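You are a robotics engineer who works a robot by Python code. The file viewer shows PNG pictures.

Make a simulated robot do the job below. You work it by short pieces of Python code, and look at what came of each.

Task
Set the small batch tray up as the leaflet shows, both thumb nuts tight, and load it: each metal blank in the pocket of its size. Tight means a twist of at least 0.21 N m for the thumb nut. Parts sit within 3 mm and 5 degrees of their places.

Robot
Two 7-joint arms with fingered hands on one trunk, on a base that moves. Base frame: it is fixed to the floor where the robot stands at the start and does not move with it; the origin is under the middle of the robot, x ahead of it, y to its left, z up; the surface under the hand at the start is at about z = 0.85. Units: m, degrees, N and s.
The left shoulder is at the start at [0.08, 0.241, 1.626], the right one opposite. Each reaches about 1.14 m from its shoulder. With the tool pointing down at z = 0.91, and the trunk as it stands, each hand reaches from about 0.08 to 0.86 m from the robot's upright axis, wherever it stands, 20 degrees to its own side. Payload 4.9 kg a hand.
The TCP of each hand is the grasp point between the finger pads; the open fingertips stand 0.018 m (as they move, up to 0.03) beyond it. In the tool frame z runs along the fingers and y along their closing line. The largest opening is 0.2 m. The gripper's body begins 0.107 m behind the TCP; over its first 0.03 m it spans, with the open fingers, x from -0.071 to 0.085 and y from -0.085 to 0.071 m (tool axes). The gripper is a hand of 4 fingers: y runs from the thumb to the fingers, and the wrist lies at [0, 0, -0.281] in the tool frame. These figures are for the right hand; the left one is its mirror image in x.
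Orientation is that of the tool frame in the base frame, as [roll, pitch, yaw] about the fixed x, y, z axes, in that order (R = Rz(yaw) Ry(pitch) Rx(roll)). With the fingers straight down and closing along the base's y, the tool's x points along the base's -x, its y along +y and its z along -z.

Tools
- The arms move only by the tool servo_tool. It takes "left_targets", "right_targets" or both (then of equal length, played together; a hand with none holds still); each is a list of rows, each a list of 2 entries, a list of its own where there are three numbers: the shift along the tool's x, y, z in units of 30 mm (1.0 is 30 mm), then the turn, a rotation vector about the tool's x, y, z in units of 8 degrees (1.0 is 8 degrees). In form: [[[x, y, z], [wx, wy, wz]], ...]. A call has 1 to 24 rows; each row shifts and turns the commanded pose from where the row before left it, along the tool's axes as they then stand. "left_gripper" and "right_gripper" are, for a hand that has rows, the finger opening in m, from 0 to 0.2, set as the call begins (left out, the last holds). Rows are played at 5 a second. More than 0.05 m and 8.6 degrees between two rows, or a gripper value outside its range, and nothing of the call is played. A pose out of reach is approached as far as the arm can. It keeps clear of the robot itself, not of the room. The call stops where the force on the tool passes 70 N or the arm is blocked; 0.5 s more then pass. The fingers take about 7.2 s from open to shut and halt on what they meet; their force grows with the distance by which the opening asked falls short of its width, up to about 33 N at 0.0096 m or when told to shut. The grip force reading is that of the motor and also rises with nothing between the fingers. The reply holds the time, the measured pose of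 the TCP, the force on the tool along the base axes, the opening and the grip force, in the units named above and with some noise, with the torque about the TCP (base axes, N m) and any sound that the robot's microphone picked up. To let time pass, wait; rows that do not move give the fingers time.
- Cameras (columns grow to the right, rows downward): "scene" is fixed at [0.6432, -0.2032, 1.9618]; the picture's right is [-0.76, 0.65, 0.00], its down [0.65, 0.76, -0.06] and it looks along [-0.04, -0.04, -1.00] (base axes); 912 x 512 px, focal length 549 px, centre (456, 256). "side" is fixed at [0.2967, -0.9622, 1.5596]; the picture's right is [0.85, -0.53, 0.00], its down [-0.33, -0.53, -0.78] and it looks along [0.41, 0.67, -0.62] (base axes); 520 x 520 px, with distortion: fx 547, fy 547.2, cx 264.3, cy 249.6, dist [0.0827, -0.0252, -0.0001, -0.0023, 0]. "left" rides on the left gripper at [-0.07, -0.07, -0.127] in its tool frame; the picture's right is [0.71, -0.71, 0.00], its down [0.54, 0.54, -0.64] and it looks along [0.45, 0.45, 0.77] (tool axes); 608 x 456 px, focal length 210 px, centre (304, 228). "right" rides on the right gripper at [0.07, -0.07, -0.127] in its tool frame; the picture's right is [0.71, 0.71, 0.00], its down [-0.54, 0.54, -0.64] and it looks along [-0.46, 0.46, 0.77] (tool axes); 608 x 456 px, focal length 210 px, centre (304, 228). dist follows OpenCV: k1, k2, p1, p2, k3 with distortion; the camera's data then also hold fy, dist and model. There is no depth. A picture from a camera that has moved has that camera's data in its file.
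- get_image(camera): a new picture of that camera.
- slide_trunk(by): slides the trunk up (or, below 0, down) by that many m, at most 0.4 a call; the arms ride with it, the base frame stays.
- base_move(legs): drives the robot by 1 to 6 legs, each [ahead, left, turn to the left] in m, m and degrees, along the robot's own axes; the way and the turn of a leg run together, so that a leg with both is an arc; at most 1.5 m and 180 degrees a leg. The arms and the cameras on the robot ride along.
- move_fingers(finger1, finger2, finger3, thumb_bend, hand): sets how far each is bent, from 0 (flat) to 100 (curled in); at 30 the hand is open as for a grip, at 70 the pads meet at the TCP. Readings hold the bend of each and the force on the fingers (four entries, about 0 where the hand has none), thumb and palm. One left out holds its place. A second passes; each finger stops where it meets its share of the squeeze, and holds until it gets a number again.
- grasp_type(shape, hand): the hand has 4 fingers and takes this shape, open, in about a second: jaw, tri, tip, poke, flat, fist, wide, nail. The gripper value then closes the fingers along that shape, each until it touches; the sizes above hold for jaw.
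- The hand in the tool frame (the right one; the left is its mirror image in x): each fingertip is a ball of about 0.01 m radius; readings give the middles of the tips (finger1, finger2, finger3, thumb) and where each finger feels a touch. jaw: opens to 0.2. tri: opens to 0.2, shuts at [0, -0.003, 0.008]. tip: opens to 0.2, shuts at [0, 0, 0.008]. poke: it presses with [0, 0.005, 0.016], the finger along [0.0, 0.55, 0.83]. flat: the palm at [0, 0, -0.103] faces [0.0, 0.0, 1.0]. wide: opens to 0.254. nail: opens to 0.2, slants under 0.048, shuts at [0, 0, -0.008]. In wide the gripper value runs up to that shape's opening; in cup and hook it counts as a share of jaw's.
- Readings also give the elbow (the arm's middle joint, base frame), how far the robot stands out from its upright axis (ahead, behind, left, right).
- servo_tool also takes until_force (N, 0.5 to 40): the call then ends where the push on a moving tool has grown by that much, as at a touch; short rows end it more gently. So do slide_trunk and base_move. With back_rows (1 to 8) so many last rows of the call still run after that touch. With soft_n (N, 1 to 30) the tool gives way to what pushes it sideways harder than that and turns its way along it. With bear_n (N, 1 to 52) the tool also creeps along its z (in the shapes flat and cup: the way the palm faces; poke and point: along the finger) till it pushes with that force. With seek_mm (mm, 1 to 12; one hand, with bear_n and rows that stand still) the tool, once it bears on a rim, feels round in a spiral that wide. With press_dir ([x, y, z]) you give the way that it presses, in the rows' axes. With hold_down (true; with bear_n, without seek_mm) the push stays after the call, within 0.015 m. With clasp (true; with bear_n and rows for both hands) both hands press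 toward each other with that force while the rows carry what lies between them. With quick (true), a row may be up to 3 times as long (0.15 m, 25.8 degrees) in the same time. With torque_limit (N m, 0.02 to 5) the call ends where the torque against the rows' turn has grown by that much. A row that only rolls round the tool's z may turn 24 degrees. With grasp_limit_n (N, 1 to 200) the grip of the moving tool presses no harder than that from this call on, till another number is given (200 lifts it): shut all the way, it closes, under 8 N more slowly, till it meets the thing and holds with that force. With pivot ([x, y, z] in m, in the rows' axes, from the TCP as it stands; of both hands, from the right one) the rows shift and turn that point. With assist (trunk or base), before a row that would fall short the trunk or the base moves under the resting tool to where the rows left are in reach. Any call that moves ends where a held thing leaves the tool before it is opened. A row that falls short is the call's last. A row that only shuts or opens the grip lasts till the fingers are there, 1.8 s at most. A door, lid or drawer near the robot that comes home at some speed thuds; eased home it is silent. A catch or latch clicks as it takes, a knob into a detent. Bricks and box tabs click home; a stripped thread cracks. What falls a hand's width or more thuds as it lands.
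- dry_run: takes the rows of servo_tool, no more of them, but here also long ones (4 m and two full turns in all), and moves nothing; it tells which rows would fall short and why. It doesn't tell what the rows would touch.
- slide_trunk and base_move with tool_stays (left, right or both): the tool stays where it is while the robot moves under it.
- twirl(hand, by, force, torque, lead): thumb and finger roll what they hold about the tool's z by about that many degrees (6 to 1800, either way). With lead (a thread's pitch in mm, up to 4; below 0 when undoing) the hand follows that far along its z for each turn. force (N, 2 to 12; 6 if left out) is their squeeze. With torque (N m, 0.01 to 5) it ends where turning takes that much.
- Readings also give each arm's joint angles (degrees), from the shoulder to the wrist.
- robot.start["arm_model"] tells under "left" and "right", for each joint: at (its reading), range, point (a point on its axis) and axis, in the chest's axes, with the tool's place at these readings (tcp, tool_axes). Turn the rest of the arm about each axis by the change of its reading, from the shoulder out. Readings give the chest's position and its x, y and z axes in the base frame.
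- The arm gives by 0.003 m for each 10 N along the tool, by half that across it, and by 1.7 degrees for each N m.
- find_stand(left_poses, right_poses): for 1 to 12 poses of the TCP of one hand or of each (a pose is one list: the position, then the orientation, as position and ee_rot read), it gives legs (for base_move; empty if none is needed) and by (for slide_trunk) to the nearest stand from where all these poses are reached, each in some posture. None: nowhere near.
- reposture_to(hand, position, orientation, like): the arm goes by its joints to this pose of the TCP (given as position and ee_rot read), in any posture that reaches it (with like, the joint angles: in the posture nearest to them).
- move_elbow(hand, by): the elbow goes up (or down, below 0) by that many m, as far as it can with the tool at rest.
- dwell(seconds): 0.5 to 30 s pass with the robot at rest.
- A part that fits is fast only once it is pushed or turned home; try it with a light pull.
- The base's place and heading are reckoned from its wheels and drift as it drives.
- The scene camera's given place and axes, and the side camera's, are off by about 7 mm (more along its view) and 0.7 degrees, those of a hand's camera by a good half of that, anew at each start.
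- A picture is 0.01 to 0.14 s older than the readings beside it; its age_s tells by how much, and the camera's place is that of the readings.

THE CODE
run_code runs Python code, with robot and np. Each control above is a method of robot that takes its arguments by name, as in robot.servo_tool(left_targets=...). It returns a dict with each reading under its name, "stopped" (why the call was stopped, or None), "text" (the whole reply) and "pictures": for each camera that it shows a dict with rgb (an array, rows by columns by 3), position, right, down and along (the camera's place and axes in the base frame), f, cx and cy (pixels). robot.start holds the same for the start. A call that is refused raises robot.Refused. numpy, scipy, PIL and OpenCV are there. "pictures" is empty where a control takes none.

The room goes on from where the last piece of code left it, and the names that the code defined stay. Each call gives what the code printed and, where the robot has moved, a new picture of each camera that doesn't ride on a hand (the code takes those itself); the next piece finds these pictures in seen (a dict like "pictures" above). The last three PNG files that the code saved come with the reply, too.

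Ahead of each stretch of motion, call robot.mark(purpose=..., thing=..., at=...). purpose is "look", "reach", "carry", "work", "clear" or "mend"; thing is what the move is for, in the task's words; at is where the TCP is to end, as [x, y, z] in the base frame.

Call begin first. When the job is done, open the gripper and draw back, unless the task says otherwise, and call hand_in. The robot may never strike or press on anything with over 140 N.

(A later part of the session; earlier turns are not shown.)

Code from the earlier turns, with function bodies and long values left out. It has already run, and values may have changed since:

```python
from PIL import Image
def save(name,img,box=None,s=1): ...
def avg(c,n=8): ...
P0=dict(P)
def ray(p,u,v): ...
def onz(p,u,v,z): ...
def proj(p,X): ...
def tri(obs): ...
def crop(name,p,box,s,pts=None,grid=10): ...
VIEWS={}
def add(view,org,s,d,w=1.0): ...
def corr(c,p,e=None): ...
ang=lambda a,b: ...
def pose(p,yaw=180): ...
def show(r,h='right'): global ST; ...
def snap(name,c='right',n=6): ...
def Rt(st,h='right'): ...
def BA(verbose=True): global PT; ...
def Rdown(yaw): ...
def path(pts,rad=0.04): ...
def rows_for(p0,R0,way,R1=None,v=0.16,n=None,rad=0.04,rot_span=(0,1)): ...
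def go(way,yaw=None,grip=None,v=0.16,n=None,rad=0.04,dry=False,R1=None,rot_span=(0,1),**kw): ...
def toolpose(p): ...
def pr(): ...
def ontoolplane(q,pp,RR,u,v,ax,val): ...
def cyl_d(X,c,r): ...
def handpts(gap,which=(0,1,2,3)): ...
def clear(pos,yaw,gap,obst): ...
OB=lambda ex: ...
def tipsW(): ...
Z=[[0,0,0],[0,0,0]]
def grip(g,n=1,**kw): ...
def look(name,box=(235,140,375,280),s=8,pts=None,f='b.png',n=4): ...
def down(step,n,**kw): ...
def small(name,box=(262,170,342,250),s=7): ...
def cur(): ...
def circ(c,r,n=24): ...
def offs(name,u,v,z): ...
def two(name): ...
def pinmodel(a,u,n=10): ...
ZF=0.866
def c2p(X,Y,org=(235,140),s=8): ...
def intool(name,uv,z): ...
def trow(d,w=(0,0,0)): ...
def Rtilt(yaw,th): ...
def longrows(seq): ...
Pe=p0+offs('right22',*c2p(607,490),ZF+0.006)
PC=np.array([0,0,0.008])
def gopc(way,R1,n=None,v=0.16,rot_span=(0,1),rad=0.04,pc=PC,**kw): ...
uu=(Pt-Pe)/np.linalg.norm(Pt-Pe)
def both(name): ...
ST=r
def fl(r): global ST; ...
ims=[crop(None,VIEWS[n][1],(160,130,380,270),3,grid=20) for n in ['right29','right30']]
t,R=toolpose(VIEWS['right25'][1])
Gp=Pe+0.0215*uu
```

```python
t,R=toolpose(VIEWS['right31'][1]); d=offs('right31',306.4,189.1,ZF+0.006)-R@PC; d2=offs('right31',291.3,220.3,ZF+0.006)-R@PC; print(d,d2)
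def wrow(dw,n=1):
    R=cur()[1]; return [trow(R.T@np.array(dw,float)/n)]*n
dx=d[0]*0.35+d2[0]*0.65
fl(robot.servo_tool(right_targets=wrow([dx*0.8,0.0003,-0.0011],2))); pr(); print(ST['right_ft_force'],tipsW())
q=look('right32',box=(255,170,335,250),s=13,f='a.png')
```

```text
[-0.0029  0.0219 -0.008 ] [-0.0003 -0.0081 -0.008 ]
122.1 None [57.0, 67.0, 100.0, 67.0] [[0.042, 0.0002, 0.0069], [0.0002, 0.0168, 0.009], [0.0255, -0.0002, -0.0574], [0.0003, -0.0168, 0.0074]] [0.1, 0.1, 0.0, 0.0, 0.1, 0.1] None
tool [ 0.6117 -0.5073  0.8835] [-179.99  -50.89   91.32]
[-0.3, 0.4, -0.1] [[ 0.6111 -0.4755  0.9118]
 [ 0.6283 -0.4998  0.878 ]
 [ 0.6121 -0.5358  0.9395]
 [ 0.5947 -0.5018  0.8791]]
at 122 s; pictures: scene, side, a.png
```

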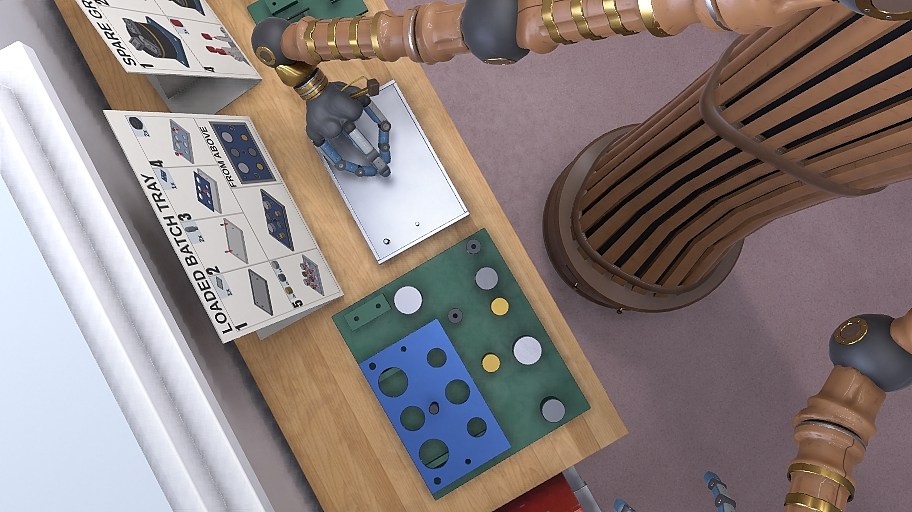

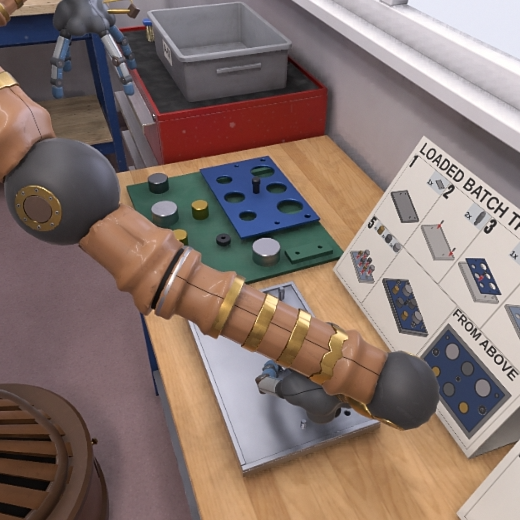

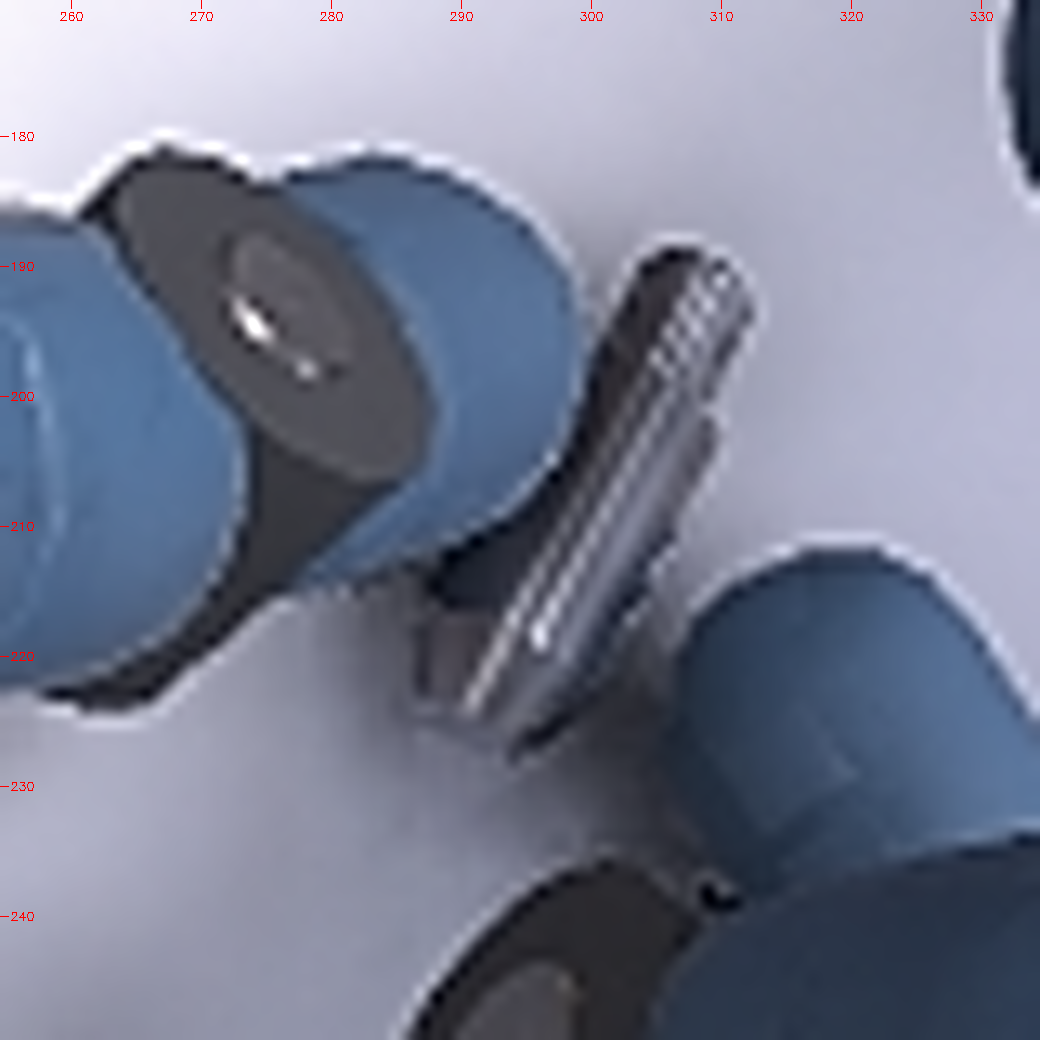

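```python
fl(robot.move_fingers(hand='right',finger2=69.7,thumb_bend=69.7))
fl(robot.dwell(seconds=0.8)); print(ST['right_mean force'])
bx=(270,175,335,240)
i1=small('right33',bx,8)
Image.fromarray(i1).save('a.png')
```

```text
123.1 None [57.0, 68.0, 100.0, 69.0] [[0.042, 0.0002, 0.0069], [-0.0001, 0.0143, 0.0083], [0.0255, -0.0002, -0.0574], [-0.0001, -0.0139, 0.008]] [0.0, 0.5, 0.0, 0.0, 0.5, 0.0] [None, [-0.0031, 0.0058, 0.0109], None, [-0.0022, -0.0052, 0.0109]]
123.9 None [57.0, 69.0, 100.0, 69.0] [[0.042, 0.0002, 0.0069], [-0.0004, 0.0129, 0.0079], [0.0255, -0.0002, -0.0574], [0.0002, -0.012, 0.0067]] [0.0, 1.8, 0.0, 0.1, 1.9, 0.1] [None, [-0.0038, 0.0065, 0.0118], None, [-0.0031, -0.0043, 0.0104]]
[0.2, -0.15, 0.64]
at 124 s; pictures: scene, side, a.png
```

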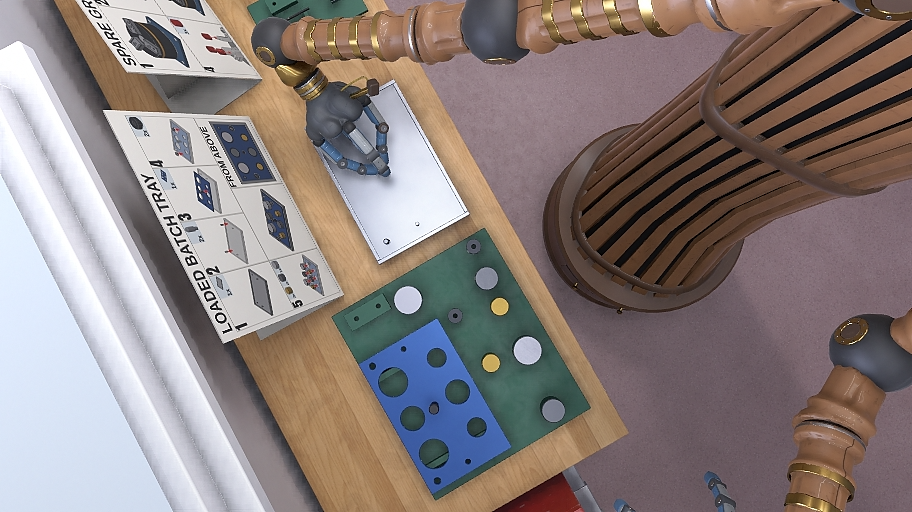

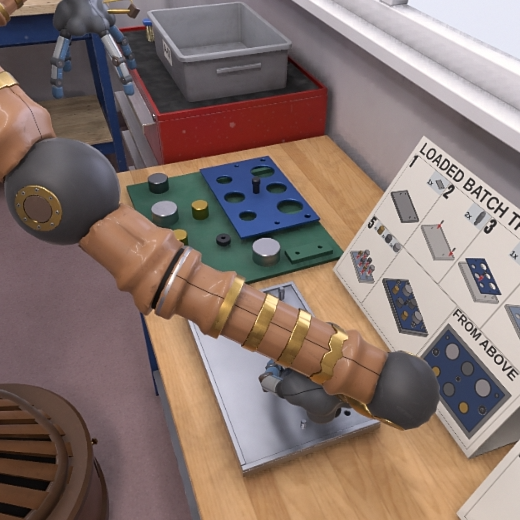

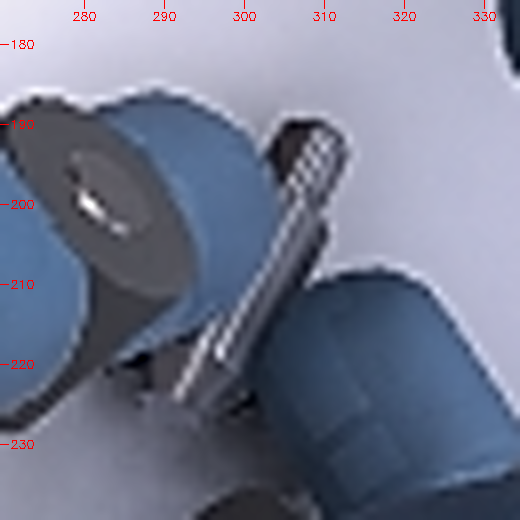

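```python
fl(down(-0.002,3)); i2=small('right34',bx,8)
if min(ST['right_finger forces'][1],ST['right_finger forces'][4])>0.8:
    p0,R0=cur(); c=p0+R0@PC
    fl(gopc([[c[0],c[1]-0.01,ZF+0.032]],Rtilt(91.5,0),n=14)); pr()
i3=small('right35',bx,8)
Image.fromarray(np.hstack([i1,i2,i3])).save('b.png')
ps=snap('side35','side',4); q2=corr('side',ps); c=proj(q2,cur()[0])[0].astype(int)
crop('a.png',q2,(c[0]-40,c[1]-35,c[0]+40,c[1]+35),13,pts=proj(q2,tipsW()))
```

```text
t 124.9 stop stopped in row 3 (right hand): the held thing left the tool; the commanded pose is now the measured one | pos [0.6125, -0.5068, 0.89] [-180.0, -50.8, 91.3] F [-0.7, 0.0, -0.3] T [0.0, 0.01, 0.0] gap 0.0294 grip 0.1
   tips [[0.042, 0.0002, 0.0069], [-0.0002, 0.0126, 0.0075], [0.0255, -0.0002, -0.0574], [-0.0001, -0.0127, 0.0079]] ff [0.1, 0.0, 0.0, 0.0, 0.1, 0.0] q [83.2, 36.6, -24.0, 36.1, 48.1, -109.7, -48.3]
124.9 stopped in row 3 (right hand): the held thing left the tool; the commanded pose is now the measured one [57.0, 69.0, 100.0, 69.0] [[0.042, 0.0002, 0.0069], [-0.0002, 0.0126, 0.0075], [0.0255, -0.0002, -0.0574], [-0.0001, -0.0127, 0.0079]] [0.1, 0.0, 0.0, 0.0, 0.1, 0.0] None
at 125 s; pictures: scene, side, b.png, a.png
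```

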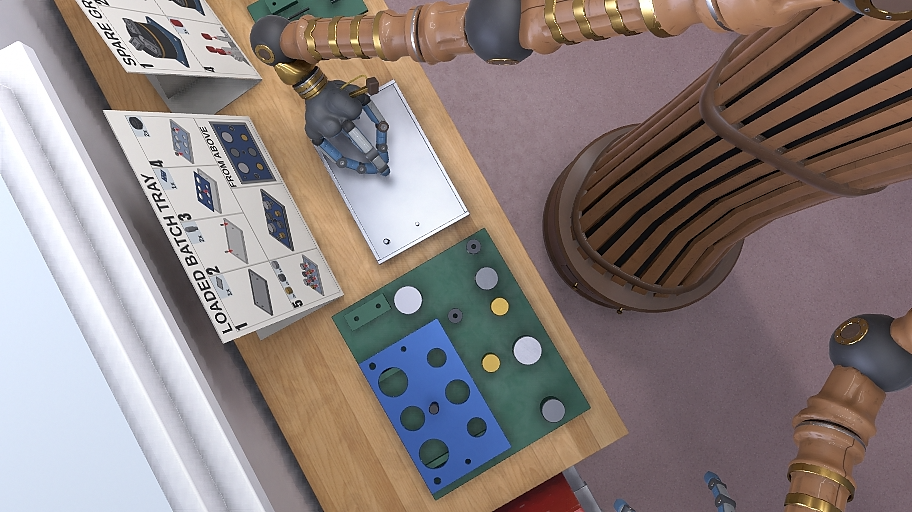

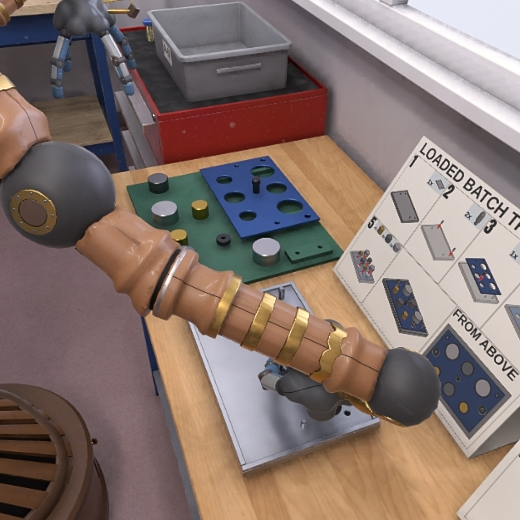

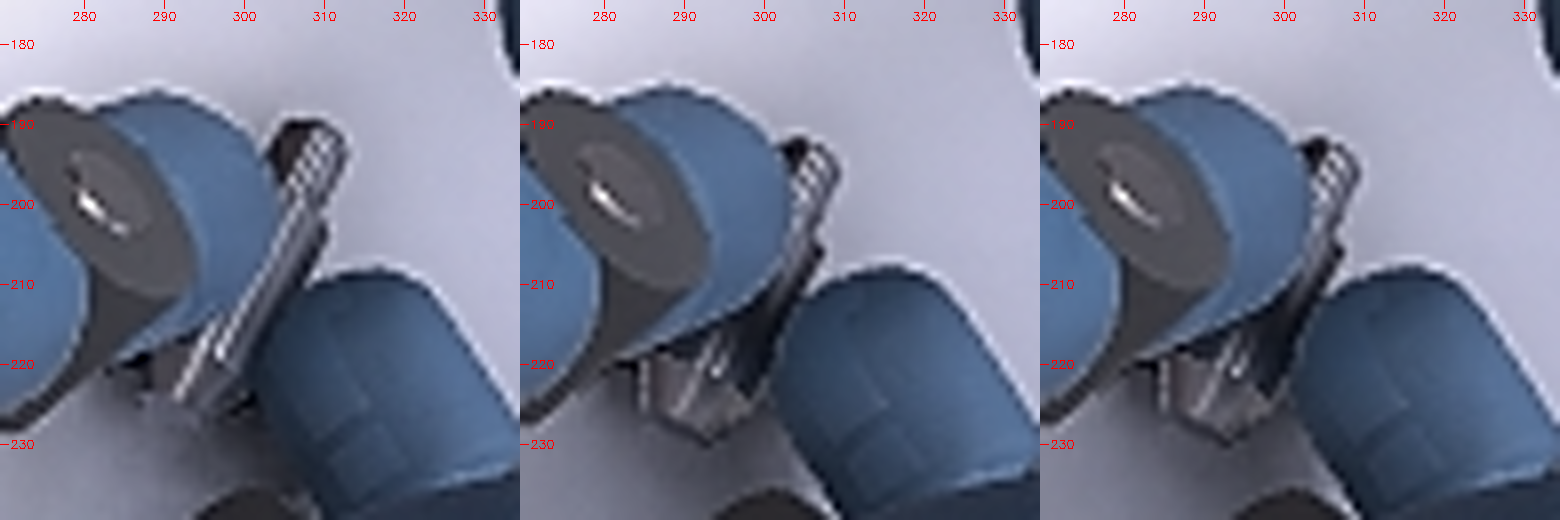

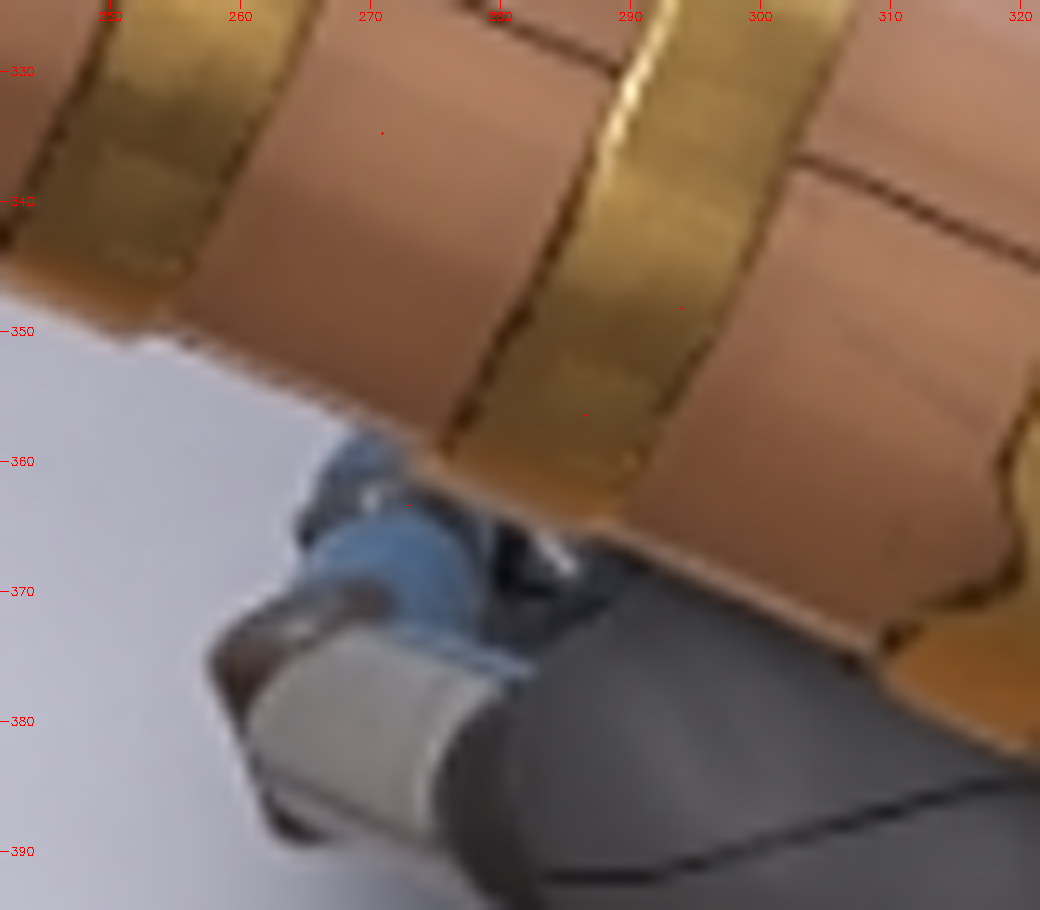

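```python
fl(robot.move_fingers(hand='right',finger2=67.3,thumb_bend=67.3))
fl(robot.servo_tool(right_targets=wrow([-0.0003,0,-0.006],3),grasp_limit_n=14)); print(tipsW())
r=fl(robot.servo_tool(right_targets=wrow([0,0,-0.0027],3)+[Z]*2)); print(tipsW(),r['right_ft_force'],r.get('right_mean force'))
i1=small('right36',bx,8); Image.fromarray(i1).save('b.png')
```

```text
125.9 None [57.0, 68.0, 100.0, 67.0] [[0.042, 0.0002, 0.0069], [-0.0008, 0.0158, 0.0074], [0.0255, -0.0002, -0.0574], [0.0007, -0.0162, 0.0085]] [0.0, 0.0, 0.0, 0.1, 0.1, 0.0] None
126.8 None [57.0, 67.0, 100.0, 67.0] [[0.042, 0.0002, 0.0069], [0.0006, 0.017, 0.0074], [0.0255, -0.0002, -0.0574], [0.0007, -0.0162, 0.0085]] [0.0, 0.1, 0.0, 0.1, 0.0, 0.0] None
[[ 0.6116 -0.4758  0.9117]
 [ 0.6291 -0.5011  0.8793]
 [ 0.6127 -0.5361  0.9395]
 [ 0.5959 -0.501   0.8786]]
128.3 None [57.0, 67.0, 100.0, 68.0] [[0.042, 0.0002, 0.0069], [-0.0001, 0.0173, 0.009], [0.0255, -0.0002, -0.0574], [-0.0005, -0.0155, 0.0078]] [0.0, 2.1, 0.0, 0.1, 3.7, 0.1] [None, [-0.0048, 0.0149, 0.0204], None, [-0.0065, -0.0172, 0.0199]]
[[ 0.6111 -0.4764  0.9111]
 [ 0.6288 -0.5009  0.877 ]
 [ 0.6122 -0.5367  0.9388]
 [ 0.596  -0.5029  0.8775]] [-1.9, -1.2, 6.2] [-1.41, -0.08, 4.88]
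at 128 s; pictures: scene, side, b.png
```

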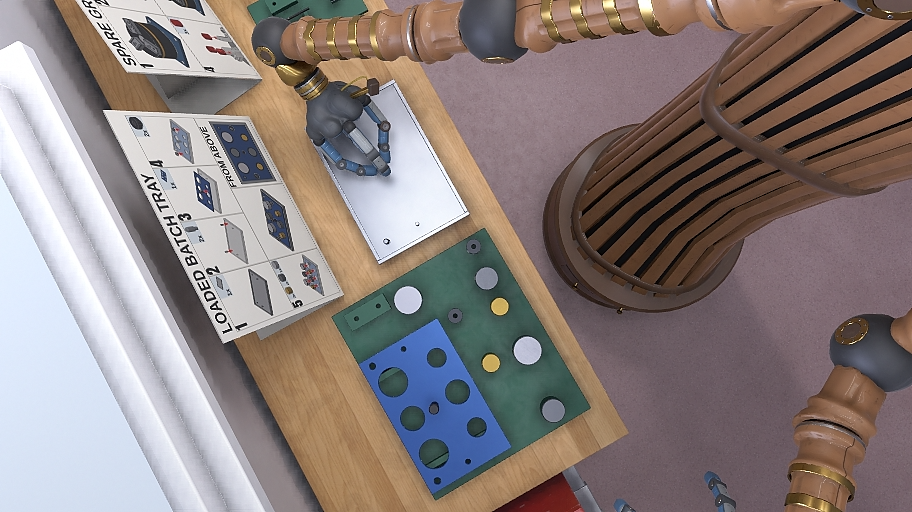

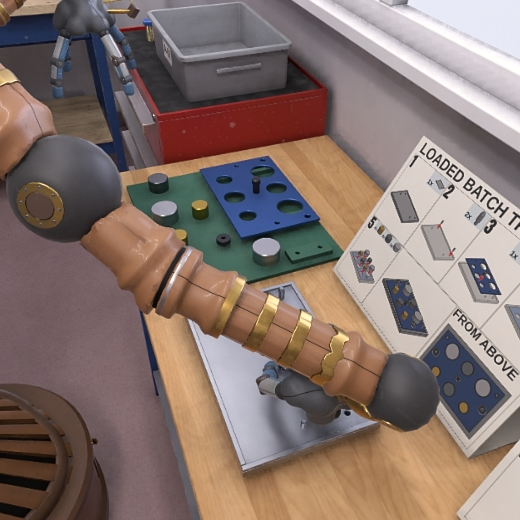

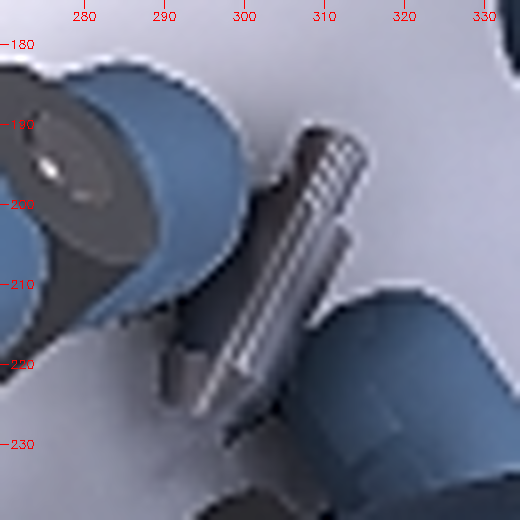

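```python
fl(robot.move_fingers(hand='right',finger2=69.4,thumb_bend=69.4)); print(ST['right_ft_force'])
fl(robot.dwell(seconds=0.8)); print(ST['right_mean force'],tipsW())
i2=small('right37',bx,8); Image.fromarray(np.hstack([i1,i2])).save('b.png')
```

```text
129.6 None [57.0, 69.0, 100.0, 67.0] [[0.042, 0.0002, 0.0069], [0.0012, 0.0109, 0.0077], [0.0255, -0.0002, -0.0574], [-0.0001, -0.0143, 0.0071]] [0.1, 3.1, 0.0, 0.0, 4.6, 0.1] [None, [-0.0035, 0.0065, 0.0135], None, [-0.0038, -0.0133, 0.0163]]
[0.6, 0.6, 4.8]
130.4 None [57.0, 69.0, 100.0, 69.0] [[0.042, 0.0002, 0.0069], [0.0001, 0.0121, 0.0078], [0.0255, -0.0002, -0.0574], [-0.0003, -0.0138, 0.0087]] [0.0, 4.3, 0.0, 0.1, 4.2, 0.0] [None, [-0.0057, 0.008, 0.0149], None, [-0.0052, -0.0111, 0.0176]]
[-0.9, -0.47, 7.04] [[ 0.6121 -0.4762  0.9118]
 [ 0.6246 -0.5016  0.8787]
 [ 0.6131 -0.5365  0.9395]
 [ 0.5987 -0.5018  0.8778]]
at 130 s; pictures: scene, side, b.png
```

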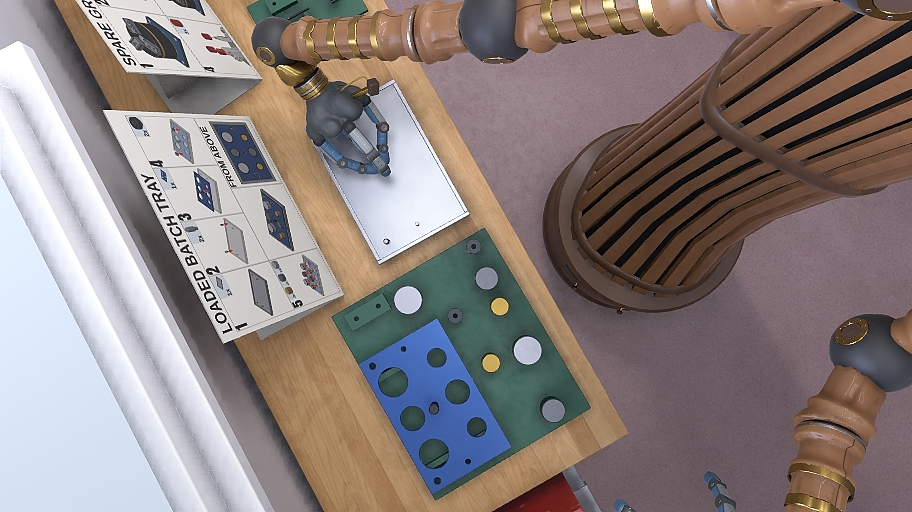

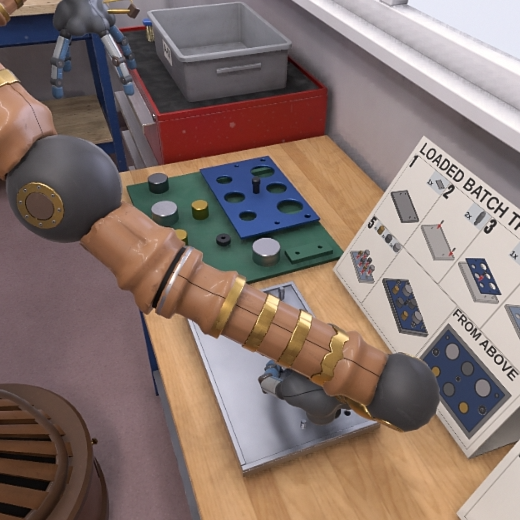

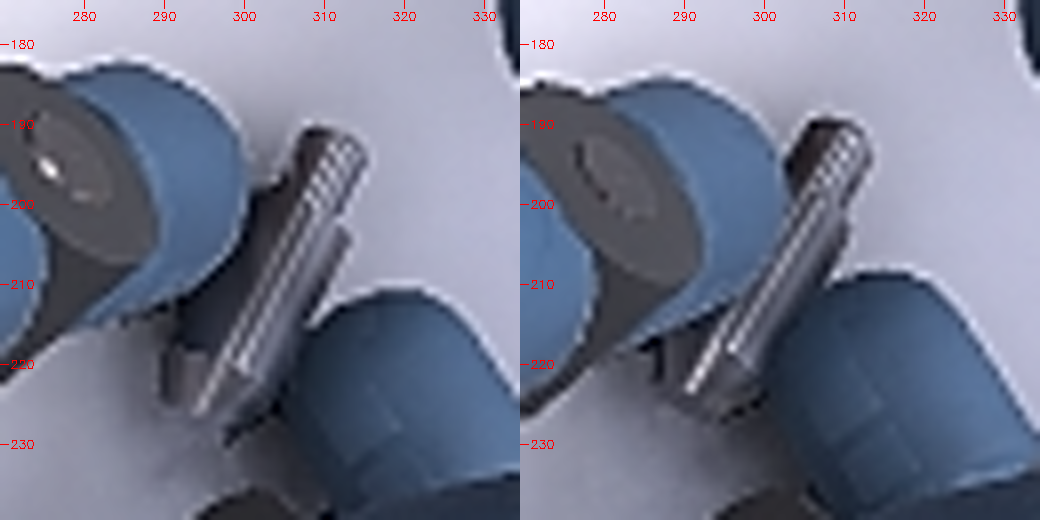

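```python
fl(robot.servo_tool(right_targets=wrow([0,0,0.003],5))); print(ST['right_ft_force'],tipsW()[[1,3]])
i3=small('right38',bx,8)
if min(ST['right_finger forces'][1],ST['right_finger forces'][4])>0.8:
    fl(robot.servo_tool(right_targets=wrow([0,0,0.004],5))); print(ST['right_ft_force'],tipsW()[[1,3]])
i4=small('right39',bx,8); Image.fromarray(np.hstack([i2,i3,i4])).save('b.png')
```

```text
132.1 stopped in row 5 (right hand): the held thing left the tool; the commanded pose is now the measured one [57.0, 69.0, 100.0, 69.0] [[0.042, 0.0002, 0.0069], [0.0003, 0.0109, 0.0079], [0.0255, -0.0002, -0.0574], [-0.0003, -0.0138, 0.0087]] [0.0, 0.7, 0.1, 0.0, 0.8, 0.0] [None, [-0.0027, 0.0036, 0.0108], None, [-0.0028, -0.0067, 0.0107]]
[-0.2, 0.0, 0.3] [[ 0.6223 -0.5009  0.8791]
 [ 0.5976 -0.5013  0.8782]]
at 132 s; pictures: scene, side, b.png
```

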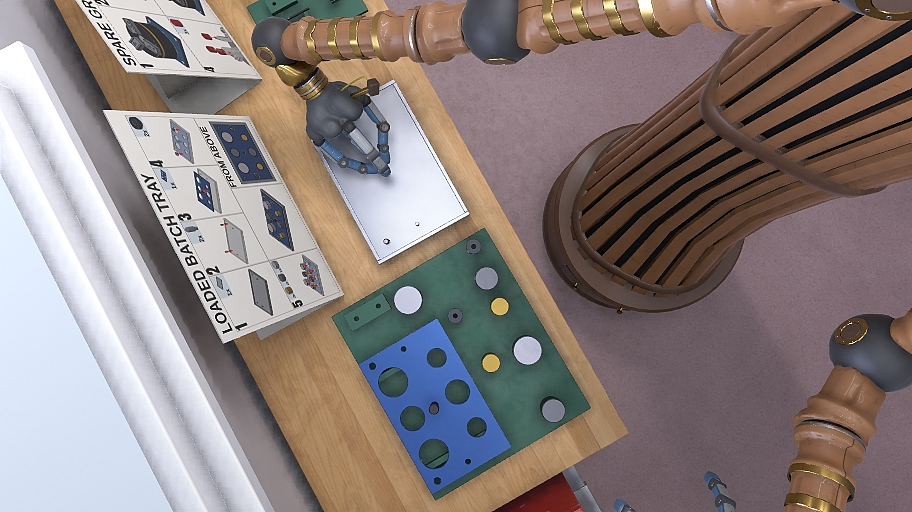

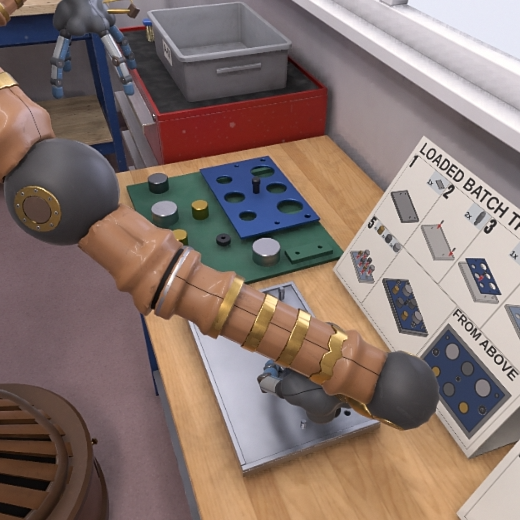

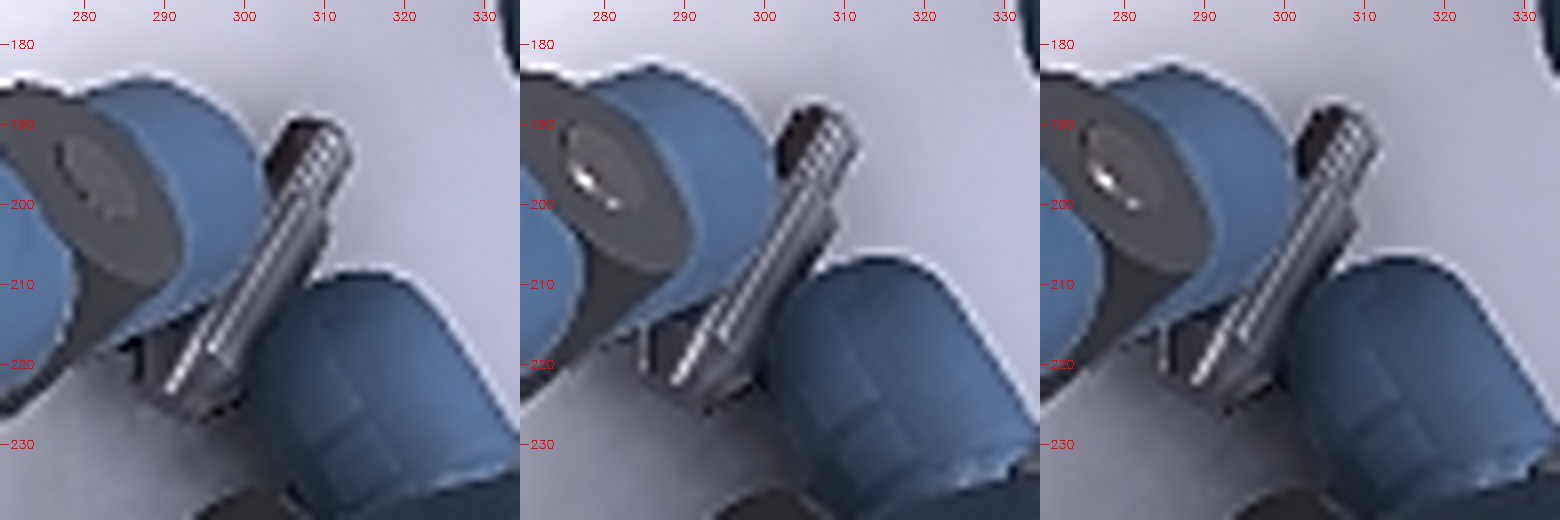

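```python
fl(robot.servo_tool(right_targets=wrow([0,0,-0.005],5)+[Z]*2)); print(ST['right_mean force'],tipsW()[[1,3]])
i1=small('right40',bx,8)
fl(robot.servo_tool(right_targets=wrow([0,0,0.005],5))); print(ST['right_ft_force'],tipsW()[[1,3]])
i2=small('right41',bx,8); Image.fromarray(np.hstack([i4,i1,i2])).save('b.png')
```

```text
133.9 stopped in row 5 (right hand): the held thing left the tool; the commanded pose is now the measured one [57.0, 69.0, 100.0, 69.0] [[0.042, 0.0002, 0.0069], [-0.0008, 0.0124, 0.0072], [0.0255, -0.0002, -0.0574], [-0.0001, -0.0126, 0.0087]] [0.1, 4.2, 0.0, 0.0, 3.6, 0.1] [None, [-0.0046, 0.0066, 0.0132], None, [-0.0024, -0.0079, 0.0126]]
Traceback (most recent call last):
  File "code64", line 2, in <module>
    fl(robot.servo_tool(right_targets=wrow([0,0,-0.005],5)+[Z]*2)); print(ST['right_mean force'],tipsW()[[1,3]])
                                                                          ~~^^^^^^^^^^^^^^^^^^^^
KeyError: 'right_mean force'
at 134 s; pictures: scene, side
```

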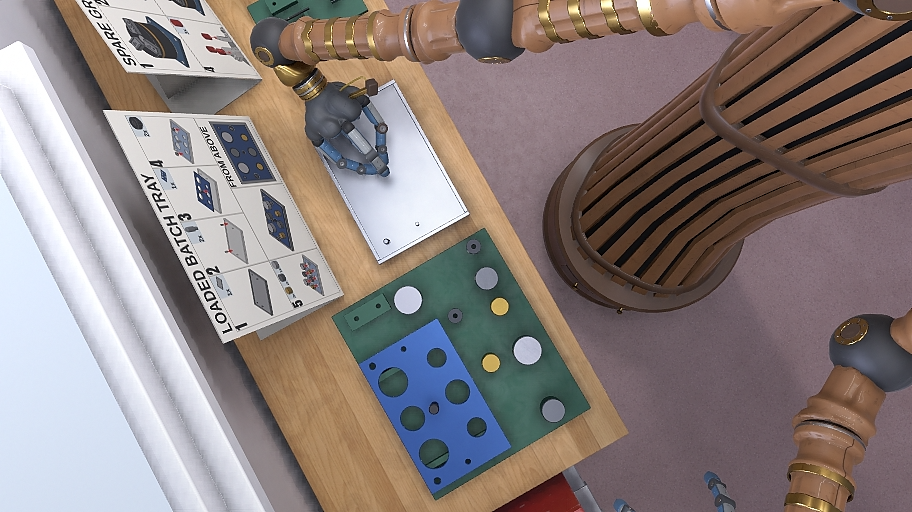

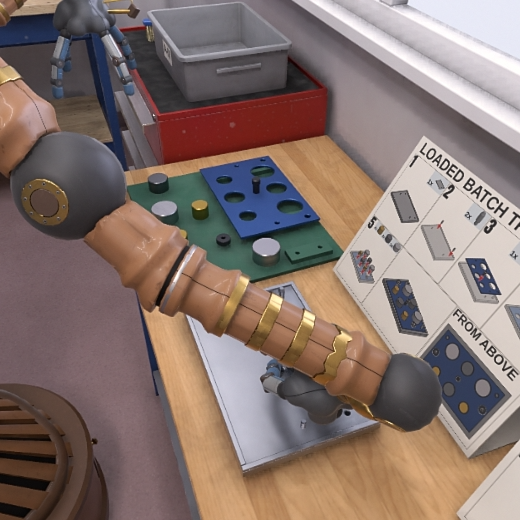

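```python
print(ST['right_ft_force'],ST['right_joint angles'],tipsW()[[1,3]]); pr()
i1=small('right40',bx,8); Image.fromarray(np.hstack([i4,i1])).save('b.png')
```

```text
[-0.1, 1.5, 4.5] [81.9, 38.6, -23.7, 31.0, 48.3, -107.8, -50.2] [[ 0.6256 -0.5029  0.8783]
 [ 0.6006 -0.5019  0.878 ]]
tool [ 0.6134 -0.5083  0.8835] [-179.74  -51.21   91.18]
at 134 s; pictures: b.png
```

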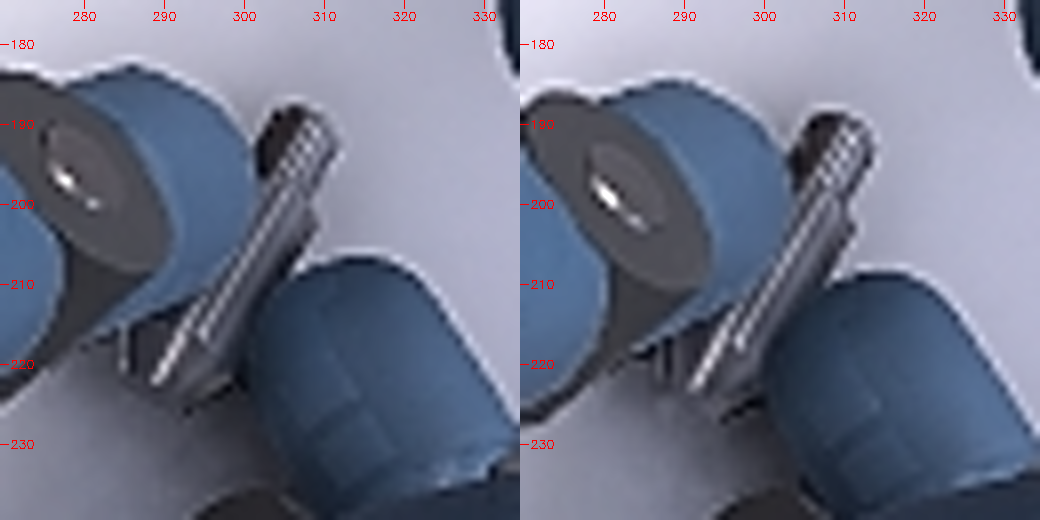

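```python
ims=[i1]
for k in range(2):
    fl(robot.servo_tool(right_targets=wrow([0,0,0.003],4))); print(ST['right_ft_force'],tipsW()[[1,3]])
    ims.append(small('right41',bx,8))
    if min(ST['right_finger forces'][1],ST['right_finger forces'][4])<0.5: break
Image.fromarray(np.hstack(ims)).save('b.png')
```

```text
135.2 None [57.0, 69.0, 100.0, 70.0] [[0.042, 0.0002, 0.0069], [0.0002, 0.012, 0.0091], [0.0255, -0.0002, -0.0574], [-0.0002, -0.0116, 0.0085]] [0.1, 0.8, 0.1, 0.0, 0.7, 0.1] [None, [-0.004, 0.0051, 0.0121], None, [-0.0048, -0.0045, 0.0116]]
[0.3, 0.9, -0.1] [[ 0.6255 -0.501   0.8795]
 [ 0.602  -0.5022  0.8796]]
135.7 stopped in row 2 (right hand): the held thing left the tool; the commanded pose is now the measured one [57.0, 68.0, 100.0, 69.0] [[0.042, 0.0002, 0.0069], [0.0005, 0.0126, 0.0092], [0.0255, -0.0002, -0.0574], [0.0002, -0.0132, 0.0086]] [0.0, 0.1, 0.0, 0.0, 0.0, 0.0] None
[0.6, 0.0, 0.5] [[ 0.6263 -0.5005  0.8799]
 [ 0.6006 -0.5018  0.8801]]
at 136 s; pictures: scene, side, b.png
```

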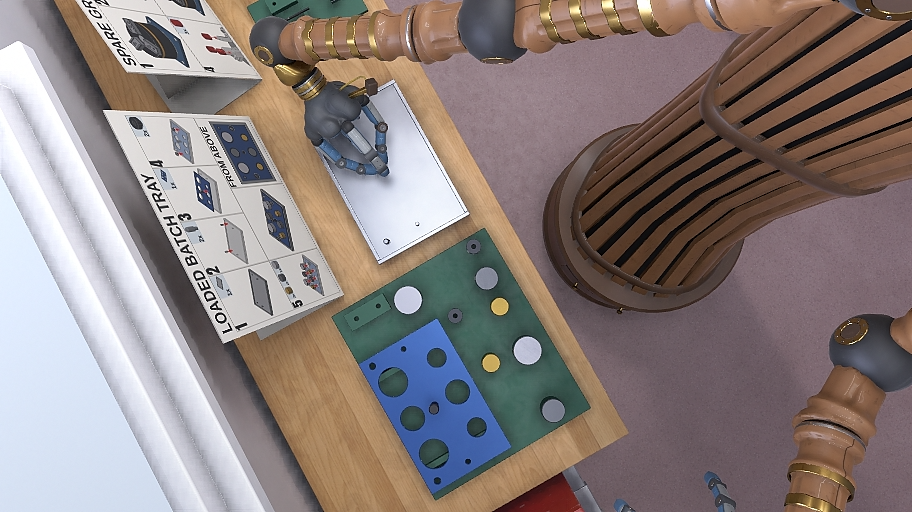

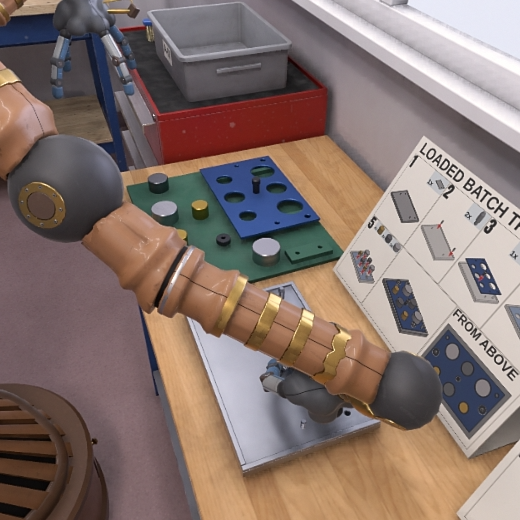

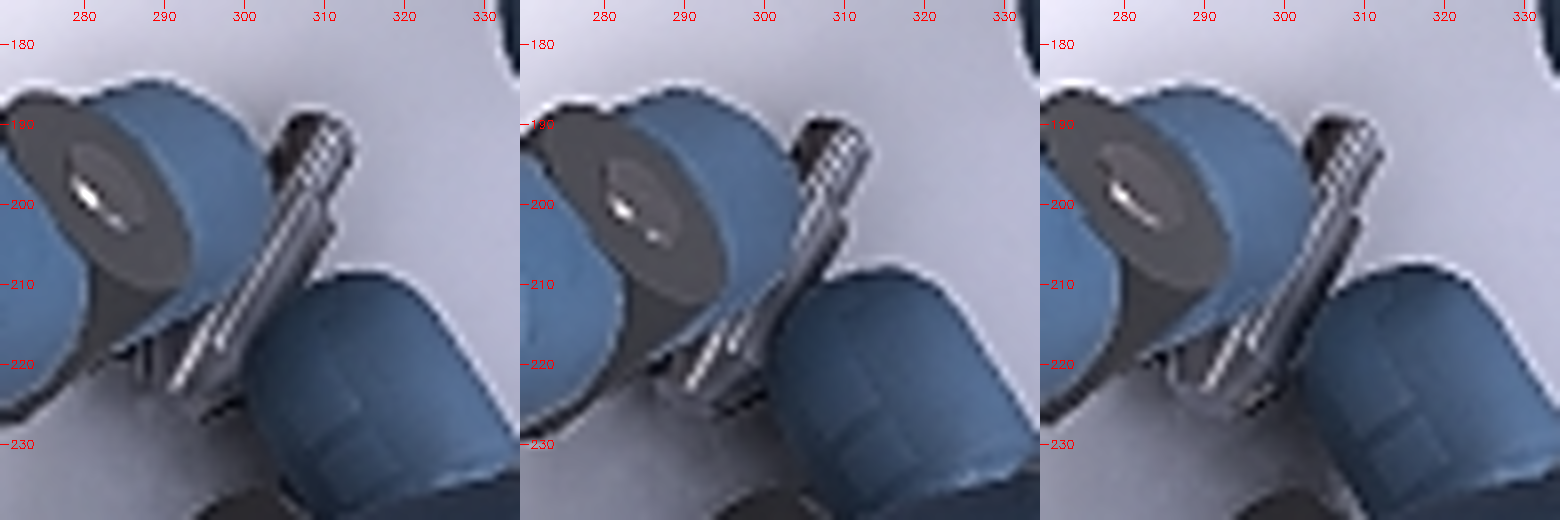

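```python
S=corr('scene',P0['scene']); D=corr('side',VIEWS['side1'][1])
an=np.arctan2(*(PT['hole1']-PT['hole2'])[[1,0]]); LT=np.array([np.cos(an),np.sin(an),0]); PP=np.array([LT[1],-LT[0],0]); print(np.degrees(an),PP)
for n in ['tNR','tNL','tFR','tFL','stud2','hole2']: print(n,PT[n]@PP,PT[n]@LT)
for uv in [(423.5,70),(480,170),(508,220),(627,433)]:
    X=onz(S,*uv,0.853); print(uv,X,X@PP,X@LT)
pts=[]
for lat in np.linspace(-0.55,-0.25,7):
    for z in [0.853,0.80,0.75]:
        pts.append(0.545*PP+lat*LT+[0,0,z])
crop('a.png',D,(110,280,290,520),4,pts=proj(D,np.array(pts)))
crop('b.png',S,(380,30,540,260),4,pts=proj(S,np.array(pts[::3])))
```

```text
79.06637000462138 [ 0.9818 -0.1897  0.    ]
tNR 0.5859873557028109 -0.5163233865312906
tNL 0.5862155739812067 -0.20028395832617316
tFR 0.7935845061363429 -0.5168374807612683
tFL 0.7934985744106041 -0.1994672167395265
stud2 0.6879888715680397 -0.4829543479968809
hole2 0.7573740199257423 -0.485497444077315
(423.5, 70) [ 0.4155 -0.5991  0.853 ] 0.5215462896233821 -0.5094137228778663
(480, 170) [ 0.4612 -0.3634  0.853 ] 0.521740944421087 -0.26929742228397857
(508, 220) [ 0.484 -0.248  0.853] 0.5222803809864033 -0.15170000656389412
(627, 433) [0.5787 0.2276 0.853 ] 0.5249905639517846 0.3332291648014186
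at 136 s; pictures: a.png, b.png
```

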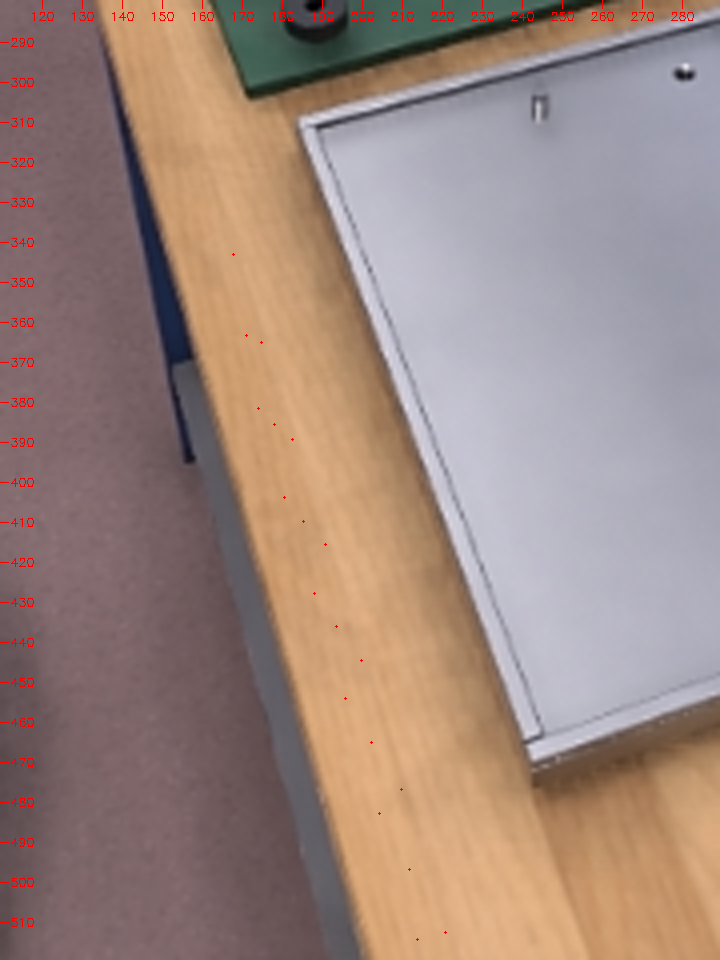

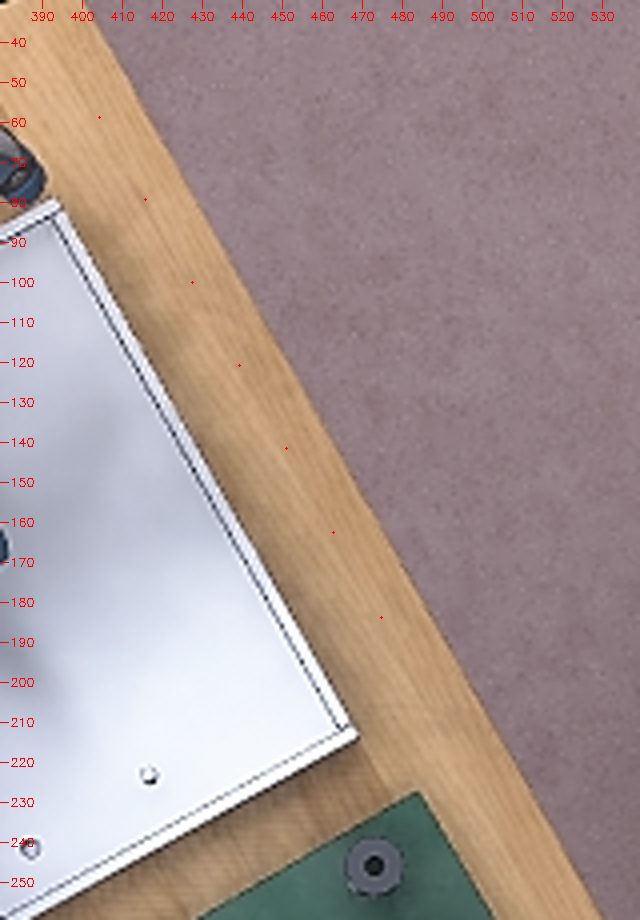

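```python
robot.mark(purpose='mend',thing='fallen locating pin',at=[0.612,-0.50,0.87])
p0,R0=cur(); c=p0+R0@PC
fl(gopc([[c[0],c[1],0.895],[c[0],c[1],0.93]],Rtilt(92,0),n=13,rot_span=(0.12,1))); pr()
r=fl(robot.grasp_type(shape='nail',hand='right'))
q=look('right42',box=(0,0,608,456),s=2,pts=tipsW())
```

```text
t 138.9 stop None | pos [0.6147, -0.5023, 0.9397] [-180.0, -0.1, 91.7] F [0.3, -0.9, 0.0] T [0.0, -0.03, 0.01] gap 0.0293 grip 0.0
   tips [[0.042, 0.0002, 0.0069], [0.0007, 0.0121, 0.008], [0.0255, -0.0002, -0.0574], [-0.0001, -0.0113, 0.0079]] ff [0.0, 0.0, 0.0, 0.1, 0.0, 0.1] q [90.6, 9.4, -35.2, 98.8, 5.8, -106.3, -34.5]
138.9 None [57.0, 69.0, 100.0, 69.0] [[0.042, 0.0002, 0.0069], [0.0007, 0.0121, 0.008], [0.0255, -0.0002, -0.0574], [-0.0001, -0.0113, 0.0079]] [0.0, 0.0, 0.0, 0.1, 0.0, 0.1] None
tool [ 0.6145 -0.5028  0.9394] [-179.99   -0.14   91.79]
139.8 None [0.0, 33.0, 13.0, 32.0] [[0.1419, -0.0006, -0.0101], [-0.0001, 0.103, 0.0109], [-0.1338, 0.0, -0.0035], [0.0003, -0.104, 0.0105]] [0.0, 0.0, 0.0, 0.0, 0.0, 0.0] None
at 140 s; pictures: scene, side, b.png
```

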